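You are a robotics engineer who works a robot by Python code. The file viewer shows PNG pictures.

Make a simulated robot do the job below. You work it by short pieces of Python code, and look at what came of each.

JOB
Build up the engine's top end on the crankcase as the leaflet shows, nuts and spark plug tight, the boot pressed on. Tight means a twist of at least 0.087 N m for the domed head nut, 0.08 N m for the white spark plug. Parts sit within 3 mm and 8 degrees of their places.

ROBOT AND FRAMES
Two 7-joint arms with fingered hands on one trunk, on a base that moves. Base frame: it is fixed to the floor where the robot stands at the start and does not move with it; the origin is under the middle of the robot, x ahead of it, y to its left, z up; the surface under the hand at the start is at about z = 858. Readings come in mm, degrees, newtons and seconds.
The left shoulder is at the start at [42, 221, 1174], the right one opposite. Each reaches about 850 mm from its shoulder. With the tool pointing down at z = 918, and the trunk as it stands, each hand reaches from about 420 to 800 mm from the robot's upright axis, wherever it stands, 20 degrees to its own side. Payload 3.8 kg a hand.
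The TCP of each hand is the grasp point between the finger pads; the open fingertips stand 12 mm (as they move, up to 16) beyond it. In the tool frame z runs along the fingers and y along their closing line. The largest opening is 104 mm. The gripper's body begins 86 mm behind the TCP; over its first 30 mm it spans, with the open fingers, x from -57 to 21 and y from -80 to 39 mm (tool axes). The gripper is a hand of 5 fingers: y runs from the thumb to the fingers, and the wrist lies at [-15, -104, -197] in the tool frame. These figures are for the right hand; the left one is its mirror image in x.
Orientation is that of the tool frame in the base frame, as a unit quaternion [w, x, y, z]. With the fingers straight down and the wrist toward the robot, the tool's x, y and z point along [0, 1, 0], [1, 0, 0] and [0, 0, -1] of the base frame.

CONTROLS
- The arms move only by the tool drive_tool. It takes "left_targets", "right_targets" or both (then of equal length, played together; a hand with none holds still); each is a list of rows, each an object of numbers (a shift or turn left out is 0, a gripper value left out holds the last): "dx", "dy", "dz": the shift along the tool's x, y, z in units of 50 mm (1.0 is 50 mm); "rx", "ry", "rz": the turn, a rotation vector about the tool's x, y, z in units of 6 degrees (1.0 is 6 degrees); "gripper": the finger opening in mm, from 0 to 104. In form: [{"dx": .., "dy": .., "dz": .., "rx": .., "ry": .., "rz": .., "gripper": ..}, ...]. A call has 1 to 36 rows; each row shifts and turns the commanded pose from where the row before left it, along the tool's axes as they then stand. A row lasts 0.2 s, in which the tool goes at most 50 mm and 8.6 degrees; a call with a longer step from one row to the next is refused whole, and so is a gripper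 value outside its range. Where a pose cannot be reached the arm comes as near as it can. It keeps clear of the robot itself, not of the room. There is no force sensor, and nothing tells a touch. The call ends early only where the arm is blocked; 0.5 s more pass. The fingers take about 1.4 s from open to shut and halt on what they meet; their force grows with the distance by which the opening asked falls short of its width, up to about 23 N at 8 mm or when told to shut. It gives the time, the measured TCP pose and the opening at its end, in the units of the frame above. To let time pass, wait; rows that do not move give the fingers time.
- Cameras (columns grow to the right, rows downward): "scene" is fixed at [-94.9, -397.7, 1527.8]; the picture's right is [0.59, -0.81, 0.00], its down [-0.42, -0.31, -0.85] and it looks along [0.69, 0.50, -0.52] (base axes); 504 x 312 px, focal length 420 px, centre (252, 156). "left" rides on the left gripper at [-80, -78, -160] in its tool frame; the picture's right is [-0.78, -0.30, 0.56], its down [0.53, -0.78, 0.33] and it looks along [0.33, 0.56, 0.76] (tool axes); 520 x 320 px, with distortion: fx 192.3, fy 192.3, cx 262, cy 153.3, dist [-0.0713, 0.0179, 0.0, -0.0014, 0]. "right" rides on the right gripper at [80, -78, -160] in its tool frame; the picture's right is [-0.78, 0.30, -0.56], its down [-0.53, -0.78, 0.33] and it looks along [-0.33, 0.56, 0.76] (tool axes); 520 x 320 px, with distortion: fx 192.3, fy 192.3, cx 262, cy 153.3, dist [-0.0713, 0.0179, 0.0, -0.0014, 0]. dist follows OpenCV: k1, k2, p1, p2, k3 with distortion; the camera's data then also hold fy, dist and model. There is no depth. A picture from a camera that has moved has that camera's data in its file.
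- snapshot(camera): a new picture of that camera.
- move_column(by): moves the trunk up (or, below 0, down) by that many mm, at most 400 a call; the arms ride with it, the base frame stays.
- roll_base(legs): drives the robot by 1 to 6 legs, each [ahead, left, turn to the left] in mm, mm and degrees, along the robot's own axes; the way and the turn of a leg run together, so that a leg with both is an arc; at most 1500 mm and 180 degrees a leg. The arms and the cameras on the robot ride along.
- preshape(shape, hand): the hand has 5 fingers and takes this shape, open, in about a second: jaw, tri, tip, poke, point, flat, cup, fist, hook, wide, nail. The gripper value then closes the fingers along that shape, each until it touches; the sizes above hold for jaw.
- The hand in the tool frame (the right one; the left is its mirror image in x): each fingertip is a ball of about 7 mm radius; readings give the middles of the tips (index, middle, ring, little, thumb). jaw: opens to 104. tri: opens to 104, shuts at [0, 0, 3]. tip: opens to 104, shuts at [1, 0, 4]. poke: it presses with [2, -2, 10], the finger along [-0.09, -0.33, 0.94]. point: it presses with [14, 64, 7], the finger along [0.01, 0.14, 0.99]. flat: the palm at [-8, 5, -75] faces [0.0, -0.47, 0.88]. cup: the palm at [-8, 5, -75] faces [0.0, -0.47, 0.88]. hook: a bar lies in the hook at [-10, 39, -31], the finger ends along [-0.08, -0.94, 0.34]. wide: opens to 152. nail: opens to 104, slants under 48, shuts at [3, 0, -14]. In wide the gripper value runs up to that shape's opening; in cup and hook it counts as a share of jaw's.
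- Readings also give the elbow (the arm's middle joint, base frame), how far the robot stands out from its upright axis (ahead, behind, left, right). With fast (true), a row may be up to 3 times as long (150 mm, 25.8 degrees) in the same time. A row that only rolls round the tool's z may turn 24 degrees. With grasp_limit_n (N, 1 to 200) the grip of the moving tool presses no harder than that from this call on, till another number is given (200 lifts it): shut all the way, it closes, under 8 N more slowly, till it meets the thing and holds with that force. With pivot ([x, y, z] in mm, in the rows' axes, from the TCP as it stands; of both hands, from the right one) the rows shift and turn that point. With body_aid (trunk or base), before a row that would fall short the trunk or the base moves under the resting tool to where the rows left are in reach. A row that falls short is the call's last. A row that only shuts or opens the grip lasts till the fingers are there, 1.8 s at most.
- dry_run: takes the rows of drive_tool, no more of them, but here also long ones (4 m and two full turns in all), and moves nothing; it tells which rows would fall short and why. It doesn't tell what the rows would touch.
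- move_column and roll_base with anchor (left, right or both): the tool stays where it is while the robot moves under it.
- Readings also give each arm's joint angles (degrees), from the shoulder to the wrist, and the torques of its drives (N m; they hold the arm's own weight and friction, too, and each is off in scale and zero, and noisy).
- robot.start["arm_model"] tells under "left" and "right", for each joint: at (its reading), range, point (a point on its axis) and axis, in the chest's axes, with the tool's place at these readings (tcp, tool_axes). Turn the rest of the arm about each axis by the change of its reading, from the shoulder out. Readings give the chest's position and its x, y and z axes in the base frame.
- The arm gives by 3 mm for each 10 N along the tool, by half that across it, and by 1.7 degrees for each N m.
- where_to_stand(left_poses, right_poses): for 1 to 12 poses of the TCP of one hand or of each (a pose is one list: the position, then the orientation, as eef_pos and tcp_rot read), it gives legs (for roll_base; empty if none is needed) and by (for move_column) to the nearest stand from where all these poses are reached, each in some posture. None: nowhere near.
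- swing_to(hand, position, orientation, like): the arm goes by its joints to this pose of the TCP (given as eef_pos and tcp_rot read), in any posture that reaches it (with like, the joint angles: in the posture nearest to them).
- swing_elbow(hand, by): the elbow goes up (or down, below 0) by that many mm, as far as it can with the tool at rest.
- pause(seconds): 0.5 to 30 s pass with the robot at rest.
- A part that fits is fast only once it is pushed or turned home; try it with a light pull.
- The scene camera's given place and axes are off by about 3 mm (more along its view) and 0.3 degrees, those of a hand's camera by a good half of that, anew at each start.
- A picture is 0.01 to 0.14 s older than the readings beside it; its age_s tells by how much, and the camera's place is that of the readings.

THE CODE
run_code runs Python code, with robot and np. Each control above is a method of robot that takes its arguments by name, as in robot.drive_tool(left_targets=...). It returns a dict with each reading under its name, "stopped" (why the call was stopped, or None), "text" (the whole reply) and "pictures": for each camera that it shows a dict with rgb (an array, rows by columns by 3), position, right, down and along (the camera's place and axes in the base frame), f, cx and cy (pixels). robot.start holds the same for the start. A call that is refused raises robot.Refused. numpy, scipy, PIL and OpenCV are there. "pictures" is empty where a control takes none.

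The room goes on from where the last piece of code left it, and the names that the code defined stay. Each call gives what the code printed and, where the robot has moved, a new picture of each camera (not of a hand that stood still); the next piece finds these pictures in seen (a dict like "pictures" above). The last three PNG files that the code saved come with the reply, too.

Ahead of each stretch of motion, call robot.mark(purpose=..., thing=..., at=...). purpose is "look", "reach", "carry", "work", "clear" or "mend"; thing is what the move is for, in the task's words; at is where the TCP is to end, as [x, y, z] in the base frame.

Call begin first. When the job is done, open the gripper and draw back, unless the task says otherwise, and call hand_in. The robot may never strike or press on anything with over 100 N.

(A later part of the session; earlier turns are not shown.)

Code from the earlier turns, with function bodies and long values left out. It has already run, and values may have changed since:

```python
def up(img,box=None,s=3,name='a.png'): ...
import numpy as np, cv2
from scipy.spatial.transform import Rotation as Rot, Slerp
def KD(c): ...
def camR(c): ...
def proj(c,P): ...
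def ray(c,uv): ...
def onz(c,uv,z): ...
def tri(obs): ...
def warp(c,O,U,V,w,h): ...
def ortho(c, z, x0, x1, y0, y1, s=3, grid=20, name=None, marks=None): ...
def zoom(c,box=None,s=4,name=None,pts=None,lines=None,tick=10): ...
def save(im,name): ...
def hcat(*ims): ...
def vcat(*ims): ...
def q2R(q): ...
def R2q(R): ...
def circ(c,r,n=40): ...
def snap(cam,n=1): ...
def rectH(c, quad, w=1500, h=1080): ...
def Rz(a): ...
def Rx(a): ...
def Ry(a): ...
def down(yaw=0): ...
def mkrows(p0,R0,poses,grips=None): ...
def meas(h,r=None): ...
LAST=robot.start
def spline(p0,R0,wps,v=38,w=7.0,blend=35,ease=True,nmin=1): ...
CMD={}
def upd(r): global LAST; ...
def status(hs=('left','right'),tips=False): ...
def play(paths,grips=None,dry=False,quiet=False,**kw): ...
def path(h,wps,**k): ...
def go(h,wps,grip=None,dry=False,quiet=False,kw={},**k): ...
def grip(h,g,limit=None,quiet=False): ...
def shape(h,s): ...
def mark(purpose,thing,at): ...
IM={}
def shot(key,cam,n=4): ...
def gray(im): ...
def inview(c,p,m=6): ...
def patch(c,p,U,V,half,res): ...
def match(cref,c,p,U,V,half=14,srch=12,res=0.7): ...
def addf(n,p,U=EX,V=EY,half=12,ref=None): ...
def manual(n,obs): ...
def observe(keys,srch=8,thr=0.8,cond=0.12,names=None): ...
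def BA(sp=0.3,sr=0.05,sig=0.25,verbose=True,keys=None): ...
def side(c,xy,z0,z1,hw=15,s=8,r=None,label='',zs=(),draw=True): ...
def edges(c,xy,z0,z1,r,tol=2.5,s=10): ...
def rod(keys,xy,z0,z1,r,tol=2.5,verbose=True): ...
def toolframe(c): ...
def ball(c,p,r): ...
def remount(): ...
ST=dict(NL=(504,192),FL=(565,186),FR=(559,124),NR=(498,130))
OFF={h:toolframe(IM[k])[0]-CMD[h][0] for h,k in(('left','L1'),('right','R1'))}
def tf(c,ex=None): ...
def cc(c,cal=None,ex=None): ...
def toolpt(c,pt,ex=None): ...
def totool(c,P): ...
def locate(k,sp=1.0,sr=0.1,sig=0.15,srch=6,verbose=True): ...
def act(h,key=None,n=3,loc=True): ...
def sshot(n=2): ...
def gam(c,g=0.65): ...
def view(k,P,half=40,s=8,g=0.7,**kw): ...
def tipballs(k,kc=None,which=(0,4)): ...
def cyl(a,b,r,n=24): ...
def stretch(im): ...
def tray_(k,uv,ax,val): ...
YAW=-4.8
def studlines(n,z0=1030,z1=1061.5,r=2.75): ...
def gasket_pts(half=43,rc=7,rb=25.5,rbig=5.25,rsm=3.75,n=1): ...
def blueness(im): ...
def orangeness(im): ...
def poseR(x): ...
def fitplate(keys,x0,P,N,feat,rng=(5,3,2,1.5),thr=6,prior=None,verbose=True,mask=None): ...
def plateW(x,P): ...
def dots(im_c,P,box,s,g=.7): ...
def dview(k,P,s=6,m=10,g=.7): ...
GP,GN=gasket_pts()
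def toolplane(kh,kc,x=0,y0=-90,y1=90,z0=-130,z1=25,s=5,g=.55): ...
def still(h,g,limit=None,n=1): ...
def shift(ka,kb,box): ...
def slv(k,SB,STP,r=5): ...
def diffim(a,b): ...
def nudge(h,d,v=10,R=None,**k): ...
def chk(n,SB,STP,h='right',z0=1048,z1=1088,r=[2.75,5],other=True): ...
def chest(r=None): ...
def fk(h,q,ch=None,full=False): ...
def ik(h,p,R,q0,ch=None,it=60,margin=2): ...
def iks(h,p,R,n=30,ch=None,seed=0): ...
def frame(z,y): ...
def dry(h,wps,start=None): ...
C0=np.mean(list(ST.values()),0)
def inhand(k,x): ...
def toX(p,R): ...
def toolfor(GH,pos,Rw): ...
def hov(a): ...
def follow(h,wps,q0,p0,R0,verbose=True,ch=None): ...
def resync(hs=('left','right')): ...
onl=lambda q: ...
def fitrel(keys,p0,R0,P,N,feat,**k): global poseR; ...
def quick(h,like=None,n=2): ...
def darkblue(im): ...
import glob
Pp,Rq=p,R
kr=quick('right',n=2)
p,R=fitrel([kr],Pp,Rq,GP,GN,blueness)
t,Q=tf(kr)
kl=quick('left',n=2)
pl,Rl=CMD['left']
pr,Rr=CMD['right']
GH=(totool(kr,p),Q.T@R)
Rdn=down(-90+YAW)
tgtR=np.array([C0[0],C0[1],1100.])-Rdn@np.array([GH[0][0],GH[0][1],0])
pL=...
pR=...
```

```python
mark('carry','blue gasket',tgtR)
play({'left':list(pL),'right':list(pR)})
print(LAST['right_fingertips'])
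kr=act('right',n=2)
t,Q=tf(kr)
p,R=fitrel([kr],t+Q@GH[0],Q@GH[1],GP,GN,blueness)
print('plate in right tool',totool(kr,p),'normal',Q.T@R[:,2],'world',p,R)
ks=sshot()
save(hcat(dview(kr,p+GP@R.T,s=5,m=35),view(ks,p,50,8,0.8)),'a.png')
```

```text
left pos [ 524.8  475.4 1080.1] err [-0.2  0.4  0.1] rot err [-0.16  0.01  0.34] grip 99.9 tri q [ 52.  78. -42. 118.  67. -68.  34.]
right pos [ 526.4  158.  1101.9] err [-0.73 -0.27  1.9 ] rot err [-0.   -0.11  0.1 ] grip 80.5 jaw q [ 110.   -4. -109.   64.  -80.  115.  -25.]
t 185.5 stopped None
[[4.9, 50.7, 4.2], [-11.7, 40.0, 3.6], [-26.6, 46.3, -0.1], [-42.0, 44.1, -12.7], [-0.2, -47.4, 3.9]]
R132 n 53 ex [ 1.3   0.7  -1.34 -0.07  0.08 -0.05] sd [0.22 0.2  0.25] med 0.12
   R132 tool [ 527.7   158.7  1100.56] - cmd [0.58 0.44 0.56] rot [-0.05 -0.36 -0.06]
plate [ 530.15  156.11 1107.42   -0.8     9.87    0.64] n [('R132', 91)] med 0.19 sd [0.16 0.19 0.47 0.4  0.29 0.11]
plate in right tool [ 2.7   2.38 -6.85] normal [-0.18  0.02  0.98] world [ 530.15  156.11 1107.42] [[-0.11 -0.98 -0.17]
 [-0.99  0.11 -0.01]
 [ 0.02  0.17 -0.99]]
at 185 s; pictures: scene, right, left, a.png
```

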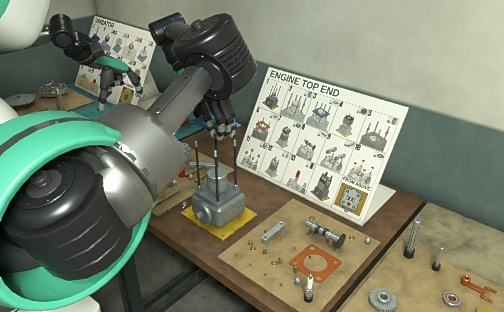

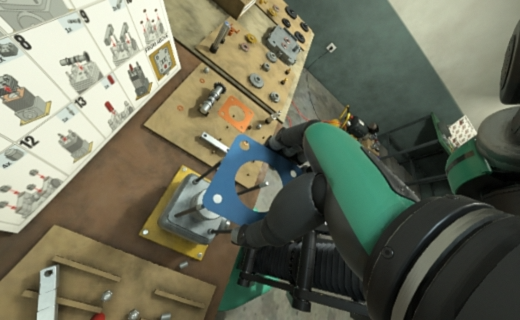

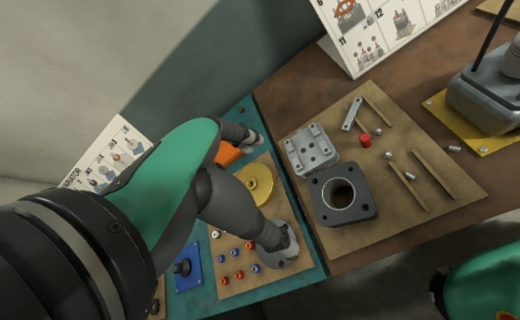

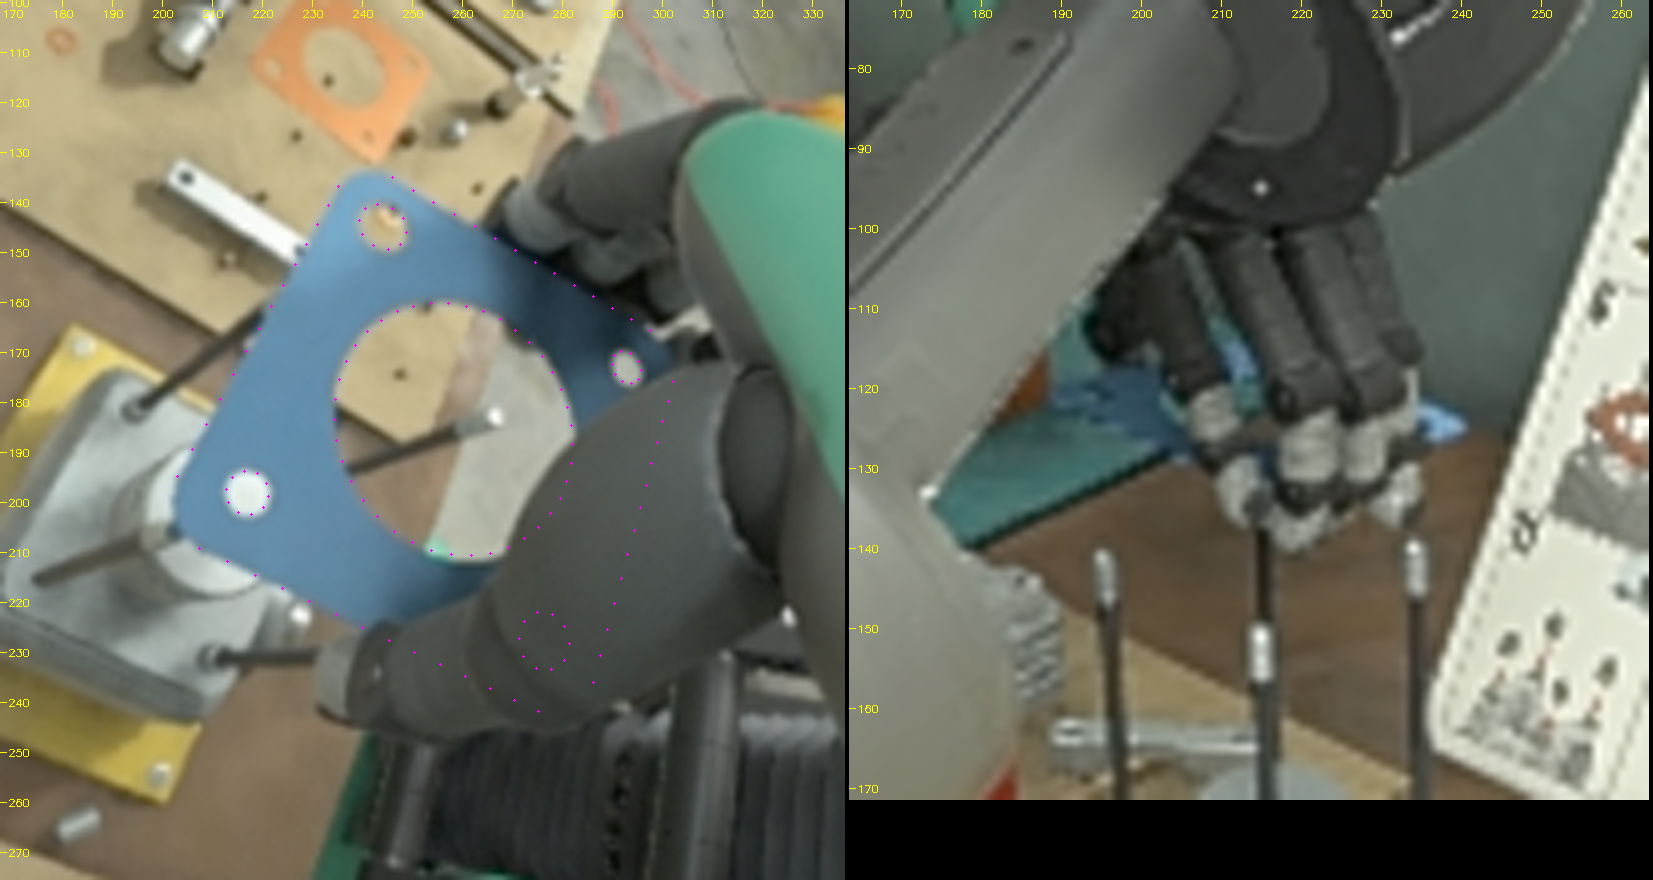

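```python
kr=quick('right',like='R132',n=2)
t,Q=tf(kr)
p,R=fitrel([kr],p,R,GP,GN,blueness)
GH=(totool(kr,p),Q.T@R)
print('plate in right tool',GH[0],'normal',GH[1][:,2],'world',p)
# wanted plate frame: level, yaw as studs; nearest of the symmetric ones
def levelR(R):
    best=None
    for a in range(4):
        for fl in (np.eye(3),Rx(180)):
            W=Rz(YAW+90*a)@fl;d=Rot.from_matrix(W@R.T).magnitude()
            if best is None or d<best[0]: best=(d,W)
    return best[1]
Wl=levelR(R);print(Wl)
for c in[(31,-31),(-31,31)]: print('big hole',np.array([*C0,0])+Wl@np.array([*c,0]))
Rt=Wl@GH[1].T; tt=np.array([*C0,1067.])-Rt@GH[0]
print(tt,Rt)
print('tips',tt+np.array(LAST['right_fingertips'])@Rt.T)
dry('right',[(tt,Rt),(tt-[0,0,50],Rt)])
```

```text
plate [ 530.08  156.06 1107.21   -0.17   -0.23    0.1 ] n [('R134', 92)] med 0.20 sd [0.17 0.2  0.49 0.41 0.28 0.13]
plate in right tool [ 2.63  2.44 -6.64] normal [-0.17  0.02  0.98] world [ 530.08  156.06 1107.21]
[[-0.08 -1.   -0.  ]
 [-1.    0.08  0.  ]
 [ 0.    0.   -1.  ]]
big hole [558.21 123.57  -0.  ]
big hole [501.62 190.54   0.  ]
[ 528.61  159.72 1060.06] [[ 0.98 -0.06  0.17]
 [-0.06 -1.    0.01]
 [ 0.17 -0.02 -0.98]]
tips [[ 531.26  108.87 1055.64]
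 [ 515.44  120.54 1053.62]
 [ 499.79  115.11 1054.57]
 [ 482.6   118.08 1064.38]
 [ 531.8   207.09 1057.24]]
every row is in reach
at 185 s; pictures: scene
```

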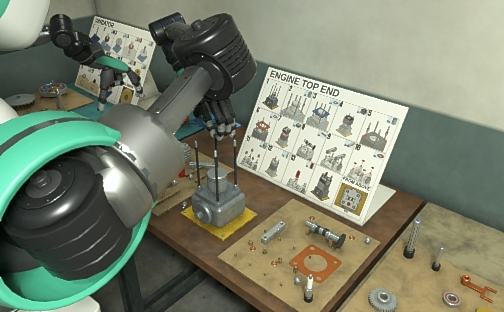

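```python
mark('carry','blue gasket',tt)
go('right',[(tt+[0,0,12]-OFF['right'],Rt),(tt-OFF['right'],Rt)],v=12,w=3)
kr=act('right',n=3)
t,Q=tf(kr)
p,R=fitrel([kr],t+Q@GH[0],Q@GH[1],GP,GN,blueness)
GH=(totool(kr,p),Q.T@R)
print('plate in right tool',GH[0],'normal',GH[1][:,2],'world',p,Rot.from_matrix(R@Wl.T).as_rotvec(degrees=True))
def holes(p,R,a=31):
    out={}
    for c in[(a,-a),(-a,a),(a,a),(-a,-a)]:
        q=p+R@np.array([*c,0]);n=min(ST,key=lambda n:np.linalg.norm(np.array(ST[n][:2])-q[:2]));out[n]=q;print(n,q,q[:2]-np.array(ST[n][:2]))
    return out
holes(p,R)
ks=sshot()
L=[l for n in ST for l in studlines(n)]
save(hcat(view(kr,p,60,8,0.7,lines=L),view(ks,p,35,10,0.8)),'a.png')
```

```text
right pos [ 528.2  157.9 1059.9] err [ 0.16 -1.38  0.39] rot err [ 0.18 -0.06 -0.16] grip 77.0 jaw q [ 109.   -0. -111.   76.  -86.  106.  -13.]
t 187.1 stopped None
R135 n 62 ex [ 0.5   0.45 -0.66 -0.01  0.19  0.01] sd [0.18 0.16 0.21] med 0.13
   R135 tool [ 528.7   158.35 1059.24] - cmd [ 0.66 -0.93 -0.27] rot [ 0.02 -0.19 -0.26]
plate [ 529.76  155.59 1066.75   -0.46   -1.45    0.57] n [('R135', 96)] med 0.19 sd [0.08 0.19 0.47 0.38 0.25 0.1 ]
plate in right tool [ 2.54  2.52 -7.24] normal [-0.15  0.03  0.99] world [ 529.76  155.59 1066.75] [-0.44 -1.64  0.31]
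FR [ 558.22  122.26 1067.82] [ 0.04 -1.23]
NL [ 501.3   188.92 1065.69] [-0.33 -1.74]
NR [ 496.44  127.11 1066.01] [ 0.07 -1.4 ]
FL [ 563.09  184.07 1067.49] [-0.37 -1.47]
at 187 s; pictures: scene, right, a.png
```

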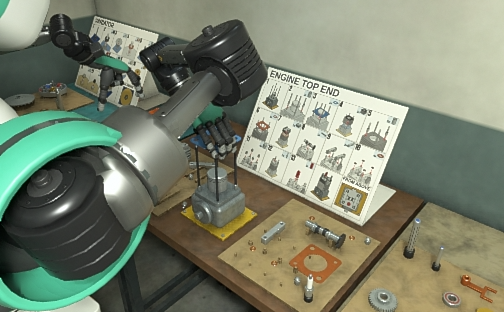

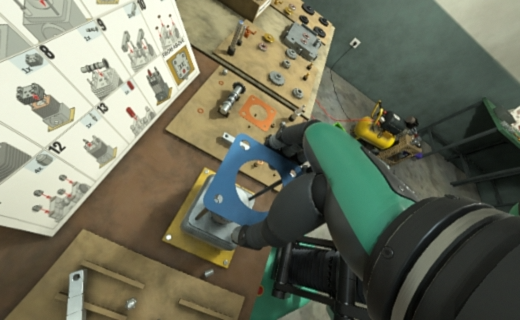

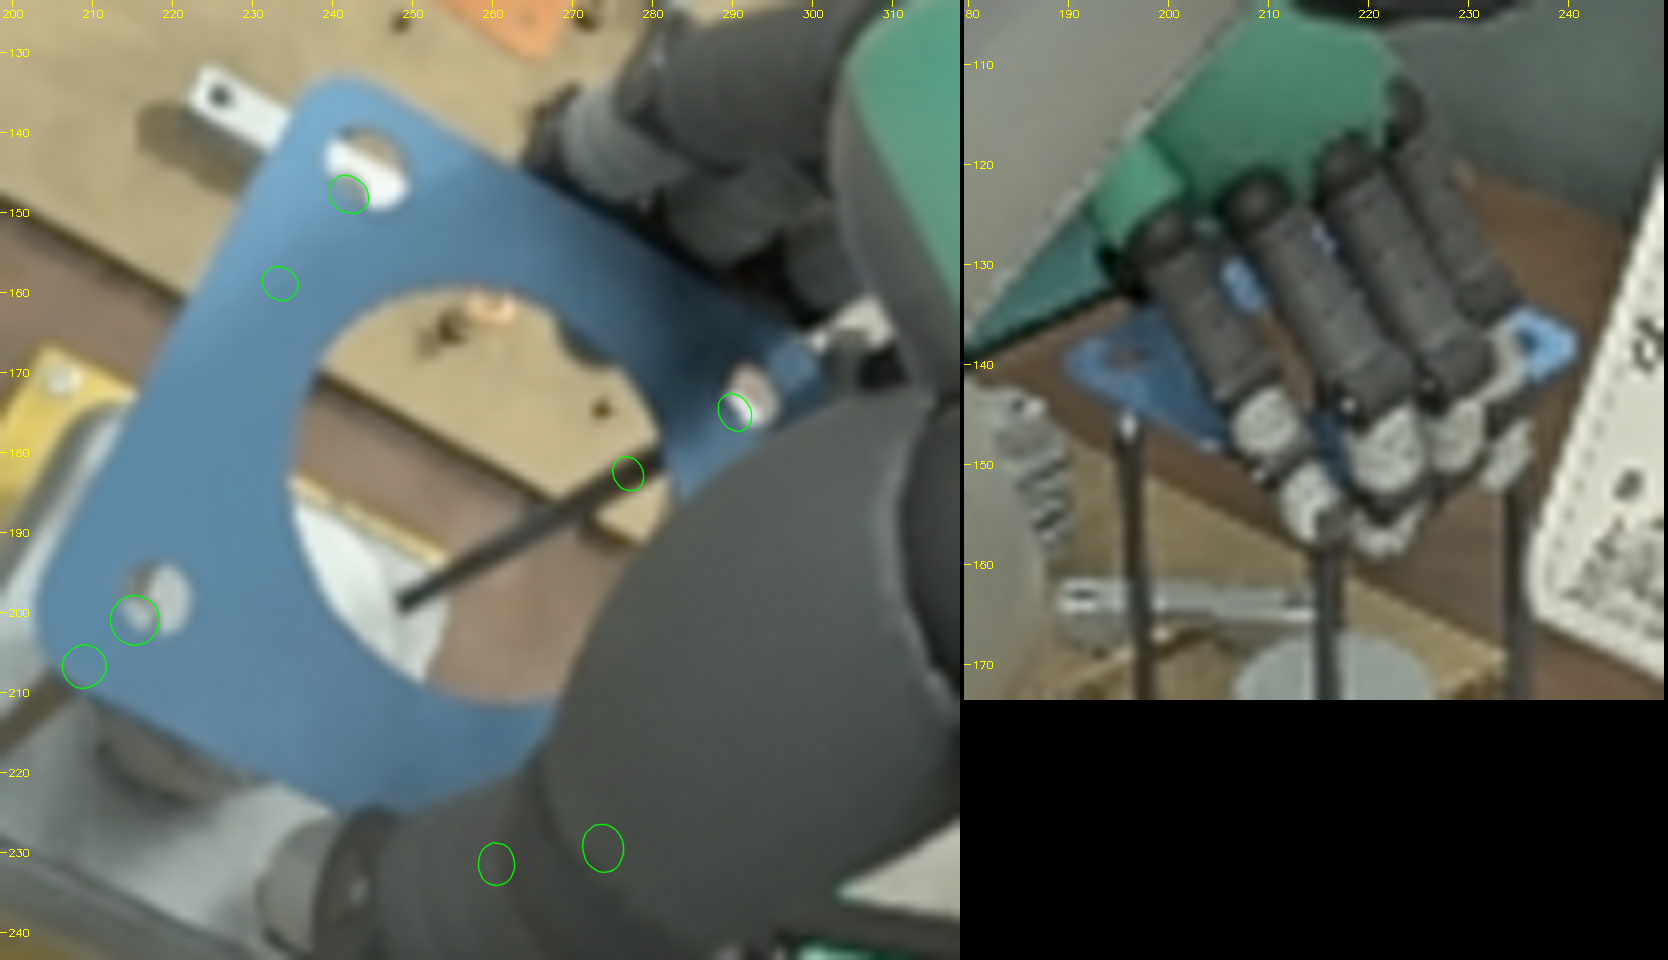

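```python
Rt=Rot.from_rotvec([0.3,1.2,-0.3],degrees=True).as_matrix()@CMD['right'][1]
c0=CMD['right'][0]
piv=p-OFF['right']
c1=piv+Rt@CMD['right'][1].T@(c0-piv)+np.array([0.15,1.5,-1.5])
mark('carry','blue gasket',c1+[0,0,-45])
go('right',[(c1,Rt)],v=3,w=2)
kr=act('right',n=3)
t,Q=tf(kr)
p,R=fitrel([kr],t+Q@GH[0],Q@GH[1],GP,GN,blueness)
GH=(totool(kr,p),Q.T@R)
print('plate in right tool',GH[0],'normal',GH[1][:,2],'world',p,Rot.from_matrix(R@Wl.T).as_rotvec(degrees=True))
holes(p,R)
save(view(kr,p,60,8,0.7,lines=L),'a.png')
```

```text
right pos [ 527.4  159.8 1057.3] err [-0.65 -1.03 -0.75] rot err [-0.33 -0.22  0.25] grip 78.7 jaw q [ 109.   -1. -111.   74.  -86.  107.  -14.]
t 187.6 stopped None
R137 n 58 ex [ 1.55 -0.04  0.98  0.02  0.08 -0.13] sd [0.18 0.16 0.21] med 0.13
   R137 tool [ 528.95  159.76 1058.28] - cmd [ 0.91 -1.07  0.24] rot [-0.39 -0.26  0.02]
plate [ 530.56  156.76 1065.46   -0.57   -0.04   -0.52] n [('R137', 97)] med 0.20 sd [0.09 0.18 0.47 0.4  0.27 0.1 ]
plate in right tool [ 2.89  2.75 -6.86] normal [-0.15  0.04  0.99] world [ 530.56  156.76 1065.46] [-1.1  -0.54 -0.23]
FR [ 558.72  123.17 1066.37] [ 0.53 -0.32]
NL [ 502.4   190.35 1064.54] [ 0.77 -0.31]
NR [ 496.96  128.6  1065.68] [0.59 0.09]
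FL [ 564.16  184.92 1065.23] [ 0.7  -0.62]
at 188 s; pictures: scene, a.png
```

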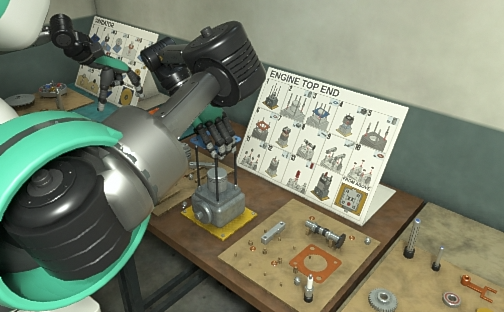

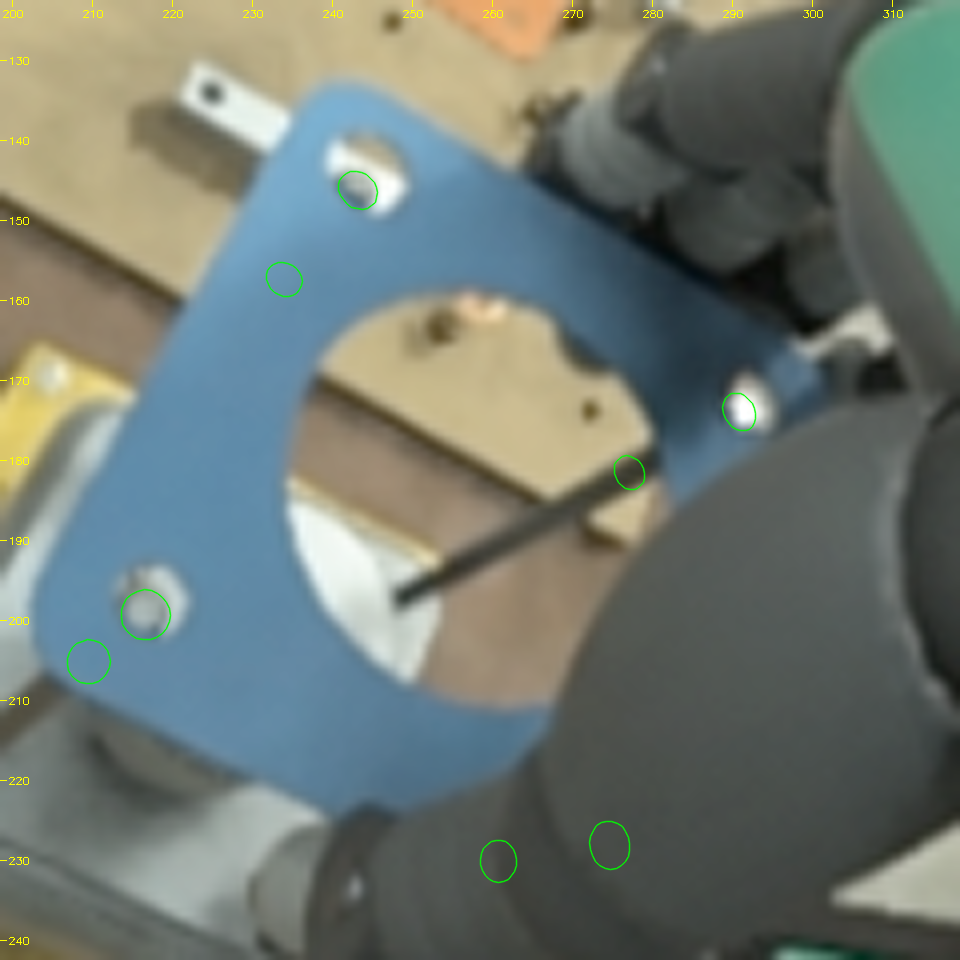

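```python
c0=CMD['right'][0]
go('right',[(c0+[-0.65,0.3,-1.5],None),(c0+[-0.65,0.3,-9],None)],v=2.5,blend=0,ease=False)
kr=act('right',n=3)
t,Q=tf(kr)
p,R=fitrel([kr],t+Q@GH[0],Q@GH[1],GP,GN,blueness)
print('plate in right tool',totool(kr,p),'normal',Q.T@R[:,2],'world',p,Rot.from_matrix(R@Wl.T).as_rotvec(degrees=True))
holes(p,R)
ks=sshot()
save(hcat(view(kr,p,60,8,0.7),view(ks,p,35,10,0.8)),'a.png')
```

```text
right pos [ 525.7  160.3 1049.5] err [-1.7  -0.83  0.45] rot err [-0.33 -0.22  0.25] grip 78.9 jaw q [ 108.   -1. -112.   75.  -86.  106.  -14.]
t 188.7 stopped None
R138 n 57 ex [ 2.01 -0.19 -0.26 -0.04  0.1  -0.03] sd [0.18 0.16 0.21] med 0.14
   R138 tool [ 527.71  160.11 1049.24] - cmd [ 0.32 -1.02  0.2 ] rot [-0.36 -0.26  0.07]
plate [ 529.51  157.18 1056.77    0.04    0.54   -0.12] n [('R138', 91)] med 0.29 sd [0.1  0.21 0.55 0.44 0.36 0.14]
plate in right tool [ 3.13  2.66 -7.18] normal [-0.15  0.04  0.99] world [ 529.51  157.18 1056.77] [-1.04 -0.01 -0.3 ]
FR [ 557.63  123.56 1057.38] [-0.56  0.06]
NL [ 501.38  190.81 1056.16] [-0.25  0.15]
NR [ 495.88  129.06 1057.28] [-0.5   0.55]
FL [ 563.14  185.3  1056.27] [-0.32 -0.24]
at 189 s; pictures: scene, right, a.png
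```

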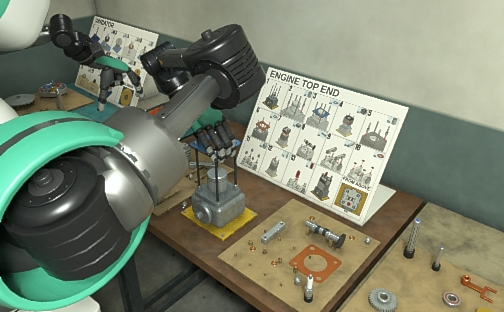

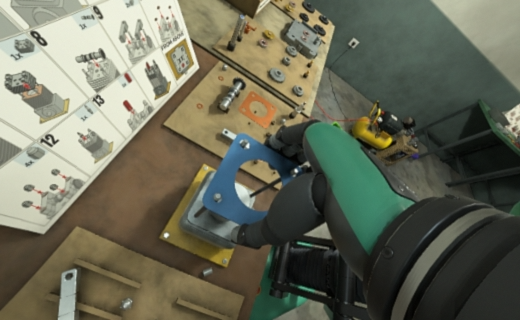

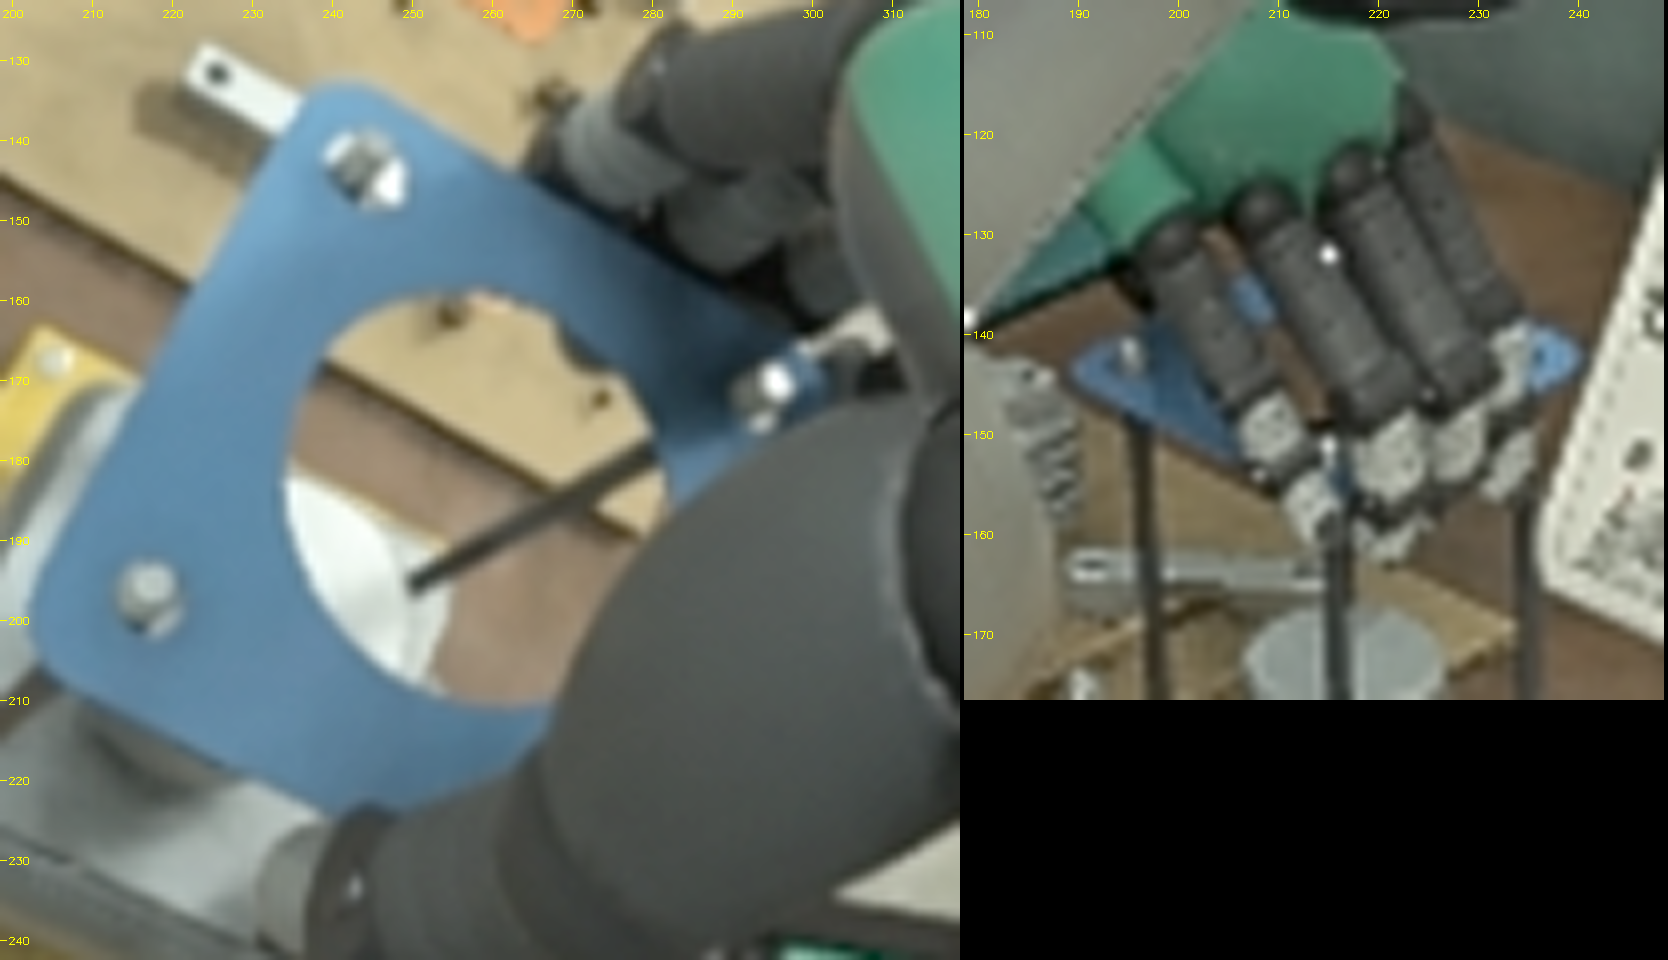

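```python
c0=CMD['right'][0]
go('right',[(c0+[0.4,0,-30],None)],v=7)
kr=act('right',n=2)
t,Q=tf(kr)
p,R=fitrel([kr],t+Q@GH[0],Q@GH[1],GP,GN,blueness)
print('plate in right tool',totool(kr,p),'normal',Q.T@R[:,2],'world',p,Rot.from_matrix(R@Wl.T).as_rotvec(degrees=True))
ks=sshot();kl=act('left',n=3)
save(hcat(view(kr,p,60,6,0.7),view(ks,p,35,10,0.8)),'a.png')
save(zoom(gam(kl),(270,0,520,260),s=5),'b.png')
```

```text
right pos [ 528.2  160.5 1019.4] err [ 0.4  -0.63  0.35] rot err [-0.33 -0.22  0.25] grip 77.2 jaw q [ 104.   -2. -112.   74.  -89.  105.  -13.]
t 190.5 stopped None
R140 n 46 ex [ 0.15 -0.13  0.11 -0.09  0.15 -0.04] sd [0.18 0.15 0.22] med 0.16
   R140 tool [ 528.35  160.37 1019.51] - cmd [ 0.56 -0.76  0.47] rot [-0.38 -0.27  0.05]
plate [ 529.96  157.78 1027.69    1.51    1.11    0.  ] n [('R140', 83)] med 0.21 sd [0.09 0.21 0.52 0.42 0.38 0.13]
plate in right tool [ 3.02  2.33 -7.85] normal [-0.17  0.01  0.99] world [ 529.96  157.78 1027.69] [ 0.41  0.55 -0.2 ]
L142 n 17 ex [ 0.44  0.25 -0.86  0.08 -0.03 -0.14] sd [0.44 0.33 0.48] med 0.11
   L142 tool [ 525.14  475.55 1079.24] - cmd [ 0.14  0.55 -0.76] rot [0.01 0.04 0.23]
at 190 s; pictures: scene, right, a.png, b.png
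```

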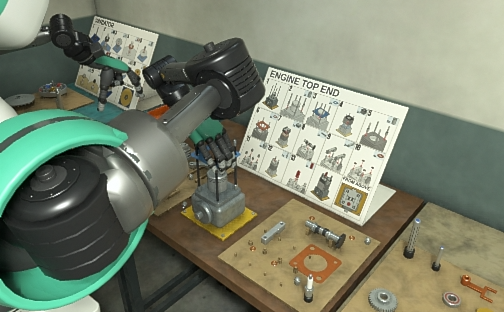

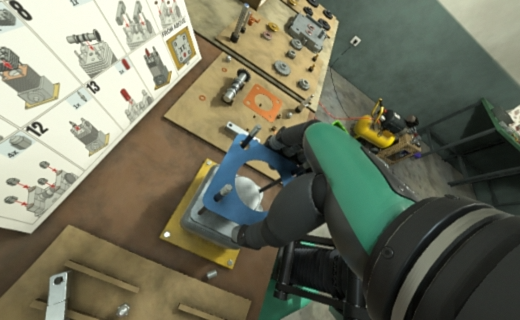

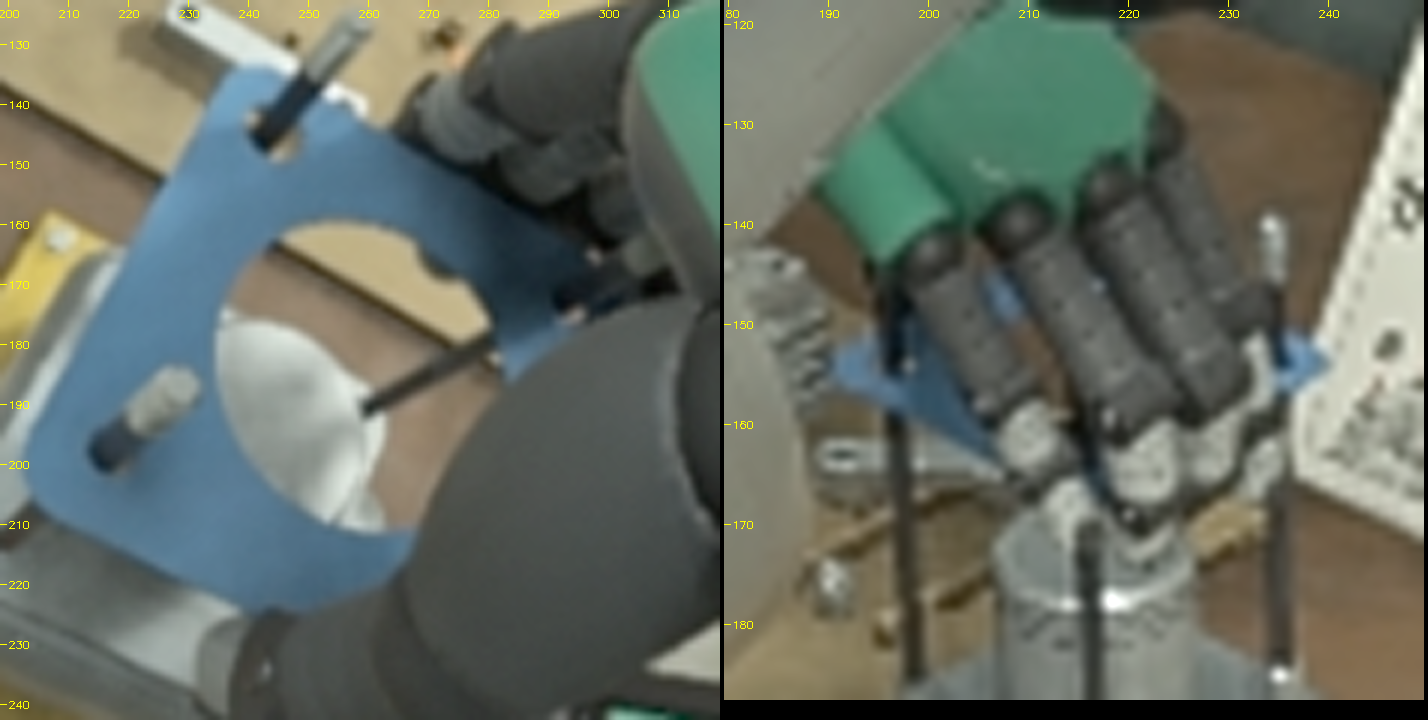

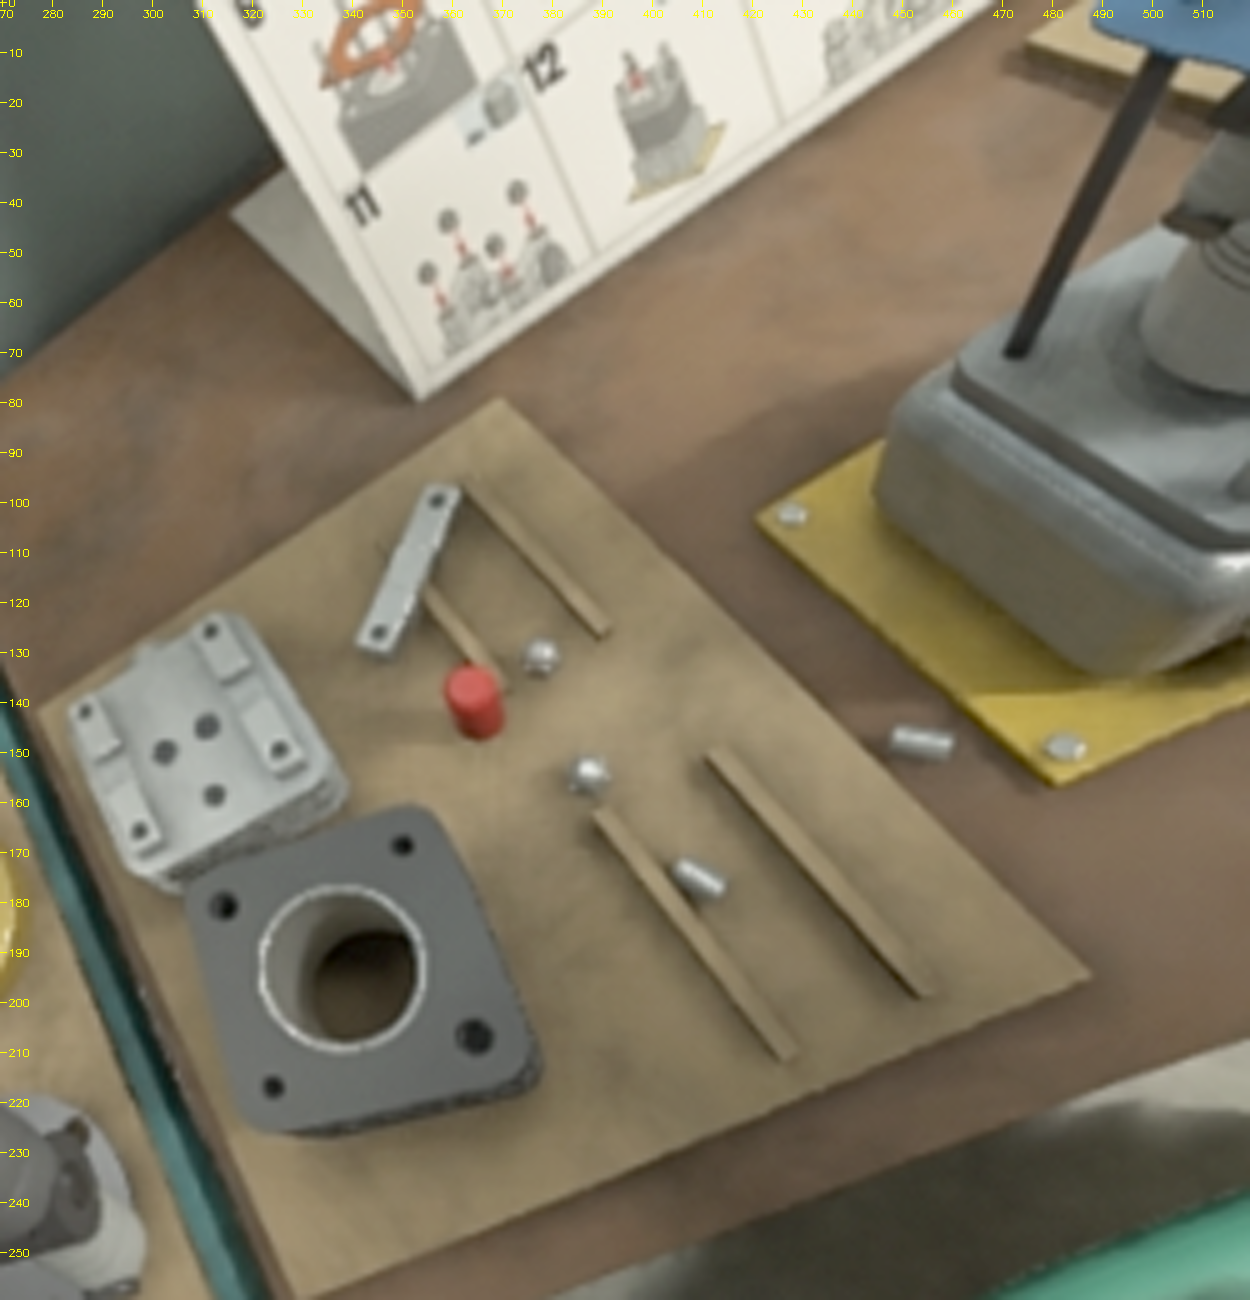

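```python
mark('clear','blue gasket',CMD['right'][0]+[0,0,70])
still('right',104,200,1)
kr=act('right',n=3)
ks=sshot();kl=act('left',n=3)
P=np.array([*C0,935])
save(hcat(view(kr,P,60,6,0.7),view(ks,P,35,10,0.8),view(kl,P,50,6,0.8)),'a.png')
```

```text
right pos [ 528.4  160.3 1019.6] err [ 0.6  -0.83  0.55] rot err [-0.33 -0.22  0.25] grip 98.9 jaw q [ 104.   -2. -112.   74.  -89.  105.  -13.]
t 195.6 stopped None
   tips [5.7, 58.3, 2.9] [-12.1, 58.4, 3.4] [1.5, -60.7, 2.6]
R143 n 45 ex [ 0.28  0.12 -0.04 -0.12  0.13 -0.08] sd [0.18 0.16 0.25] med 0.15
   R143 tool [ 528.68  160.42 1019.56] - cmd [ 0.88 -0.71  0.51] rot [-0.4  -0.3   0.01]
L145 n 17 ex [ 0.56  0.29 -0.93  0.08 -0.03 -0.13] sd [0.44 0.33 0.49] med 0.11
   L145 tool [ 525.26  475.49 1079.37] - cmd [ 0.26  0.49 -0.63] rot [0.03 0.03 0.24]
at 196 s; pictures: scene, right, a.png
```

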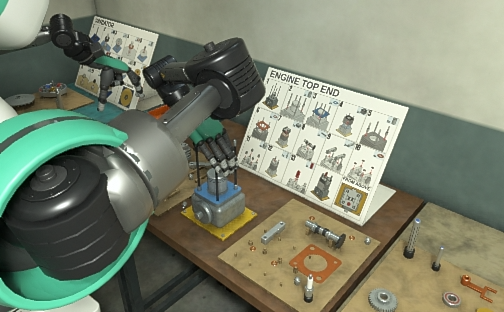

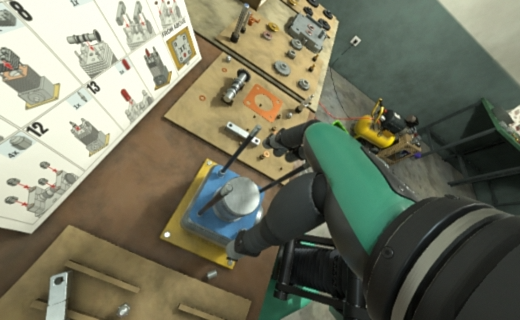

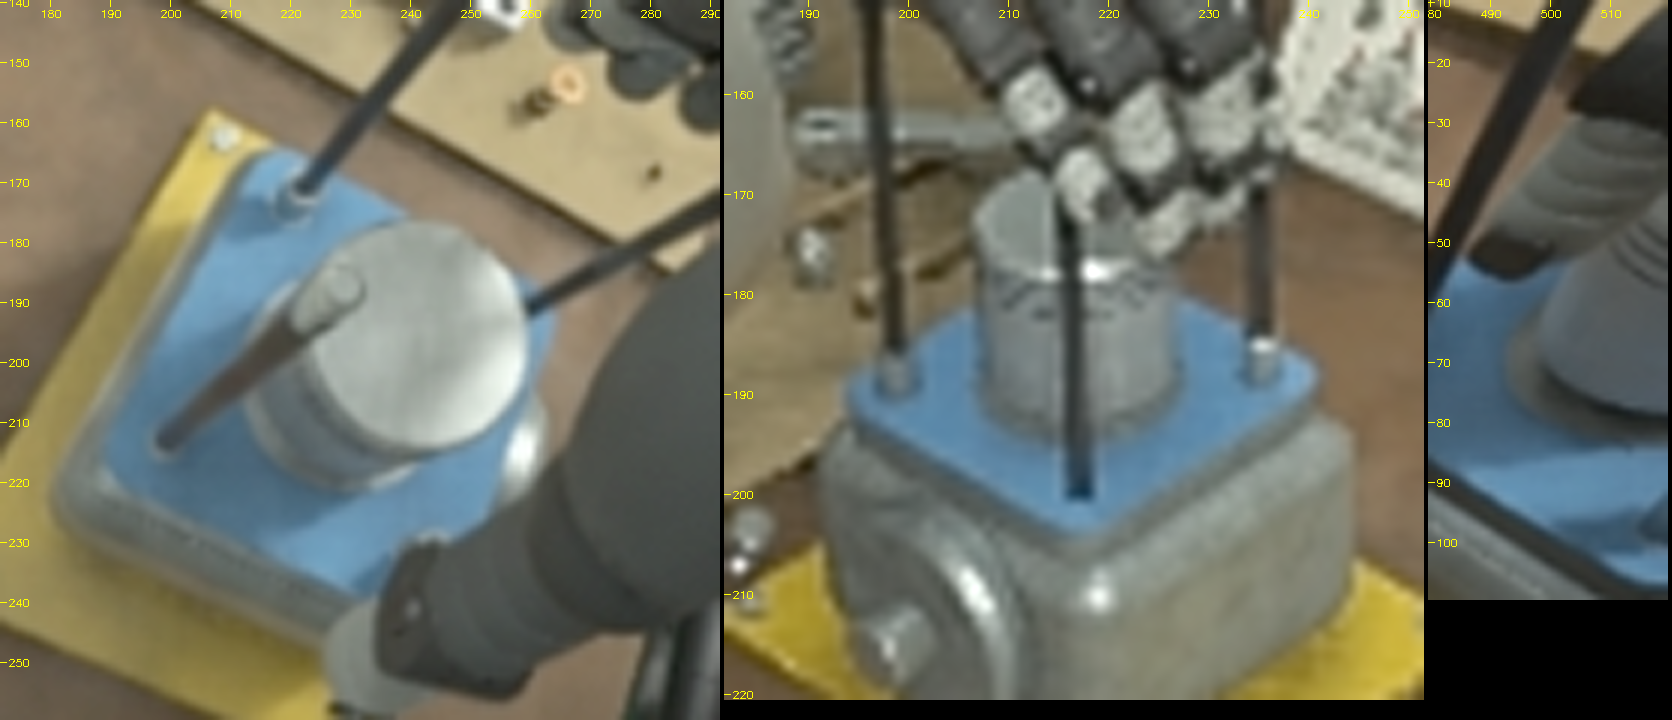

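```python
p,R=fitrel(['R143','S144','L145'],np.array([*C0,929.]),Wl,GP,GN,blueness)
print(p,Rot.from_matrix(R@Wl.T).as_rotvec(degrees=True))
kl='L145'
save(hcat(ortho(cc(kl),925,460,600,370,510,s=5,grid=20),ortho(cc('L0'),925,460,600,370,510,s=5,grid=20)),'a.png')
print([k for k in IM if k[0]=='L'])
print(sorted(glob.glob('*.png')))
```

```text
plate [530.27 158.02 928.03  -0.22  -0.29  -0.05] n [('R143', 89), ('S144', 96), ('L145', 43)] med 0.31 sd [0.06 0.07 0.11 0.2  0.21 0.13]
[530.27 158.02 928.03] [-0.22 -0.29 -0.05]
['L0', 'L1', 'L19', 'L21', 'L35', 'L37', 'L40', 'L46', 'L49', 'L52', 'L56', 'L64', 'L67', 'L70', 'L73', 'L75', 'L78', 'L80', 'L82', 'L85', 'L88', 'L91', 'L94', 'L97', 'L109', 'L111', 'L113', 'L115', 'L116', 'L117', 'L122', 'L125', 'L127', 'L129', 'L131', 'L142', 'L145']
['a.png', 'b.png', 'c.png', 'l.png', 'r.png', 's.png']
at 196 s; pictures: a.png
```

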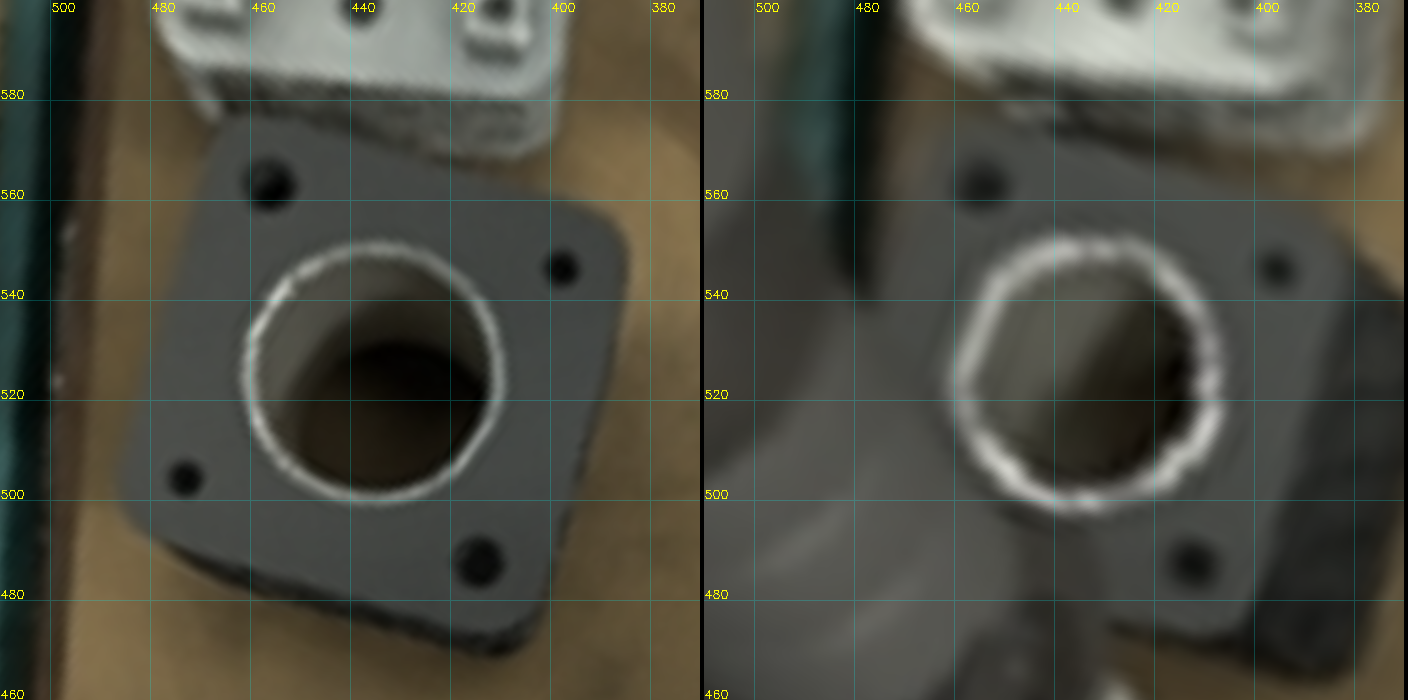

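```python
Pc=np.array([525.2,435.3,890.])
ims=[]
for k in IM:
    c=cc(k);u=proj(c,Pc);d=(Pc-c['position']);
    if d@c['along']>0 and 20<u[0]<c['rgb'].shape[1]-20 and 20<u[1]<c['rgb'].shape[0]-20:
        az=np.degrees(np.arctan2(-d[1],-d[0]));el=np.degrees(np.arcsin(-d[2]/np.linalg.norm(d)))
        ims.append((k,round(np.linalg.norm(d)),round(az),round(el)))
print([i for i in ims if i[0][0]!='S'])
```

```text
[('L0', 612, -121, 62), ('L1', 398, -121, 56), ('R18', 400, -121, 63), ('R22', 400, -121, 63), ('R34', 400, -122, 62), ('R63', 415, -124, 63), ('R66', 395, -124, 61), ('R69', 388, -124, 61), ('R72', 410, -125, 63), ('L75', 319, -122, 34), ('R76', 410, -125, 63), ('L78', 306, -121, 29), ('L80', 305, -121, 28), ('L82', 327, -118, 29), ('R84', 410, -125, 62), ('L85', 267, -125, 43), ('R87', 410, -125, 62), ('L88', 213, -149, 55), ('R90', 410, -125, 62), ('R93', 819, -81, 19), ('R95', 716, -75, 29), ('R96', 617, -72, 34), ('R99', 587, -70, 35), ('R101', 587, -70, 35), ('R102', 586, -70, 35), ('R104', 586, -70, 35), ('R106', 582, -70, 35), ('R108', 582, -70, 35), ('R110', 582, -70, 35), ('R112', 582, -70, 35), ('R118', 582, -70, 35), ('R119', 610, -71, 33), ('R120', 612, -71, 38), ('R121', 613, -71, 38), ('R124', 590, -70, 40), ('R126', 590, -70, 40), ('R128', 590, -70, 40), ('R130', 590, -70, 40), ('L142', 359, -159, 75), ('L145', 359, -159, 75)]
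at 196 s; pictures: none, as the robot has not moved
```

```python
def vw(k,P,mm=75,px=520,g=0.45):
    c=cc(k);d=np.linalg.norm(P-c['position']);half=max(int(mm*c['f']/d*1.1),12)
    return view(k,P,half,px/2/half,g)
Sk=[k for k in IM if k[0]=='S']
save(vcat(hcat(vw('L80',Pc),vw('L85',Pc),vw('L88',Pc)),hcat(vw('R99',Pc),vw(Sk[0],Pc),vw('R96',Pc))),'a.png')
# leaflet: find views that see panel 4
Pl=np.array([800,-60,1010.])
out=[]
for k in IM:
    c=cc(k);u=proj(c,Pl);d=(Pl-c['position'])
    if d@c['along']>0 and 40<u[0]<c['rgb'].shape[1]-40 and 30<u[1]<c['rgb'].shape[0]-30 and k[0]!='S': out.append((k,round(np.linalg.norm(d))))
print(out)
```

```text
[('R0', 568), ('R1', 465), ('R18', 551), ('L19', 624), ('L21', 624), ('R22', 551), ('R34', 554), ('L35', 624), ('L37', 624), ('L40', 624), ('R45', 493), ('L46', 624), ('R48', 481), ('L49', 624), ('R51', 476), ('L52', 624), ('R54', 453), ('R55', 489), ('L56', 624), ('R63', 568), ('L64', 624), ('R66', 559), ('L67', 624), ('R69', 555), ('L70', 624), ('R72', 568), ('L73', 624), ('R76', 568), ('R84', 568), ('R87', 568), ('R90', 568), ('L91', 657), ('R93', 348), ('L94', 676), ('L97', 510), ('L109', 510), ('L111', 543), ('L113', 543), ('L115', 543), ('L116', 519), ('L117', 519), ('L122', 516), ('L125', 516), ('L127', 516), ('L129', 516), ('L131', 516)]
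at 196 s; pictures: a.png
```

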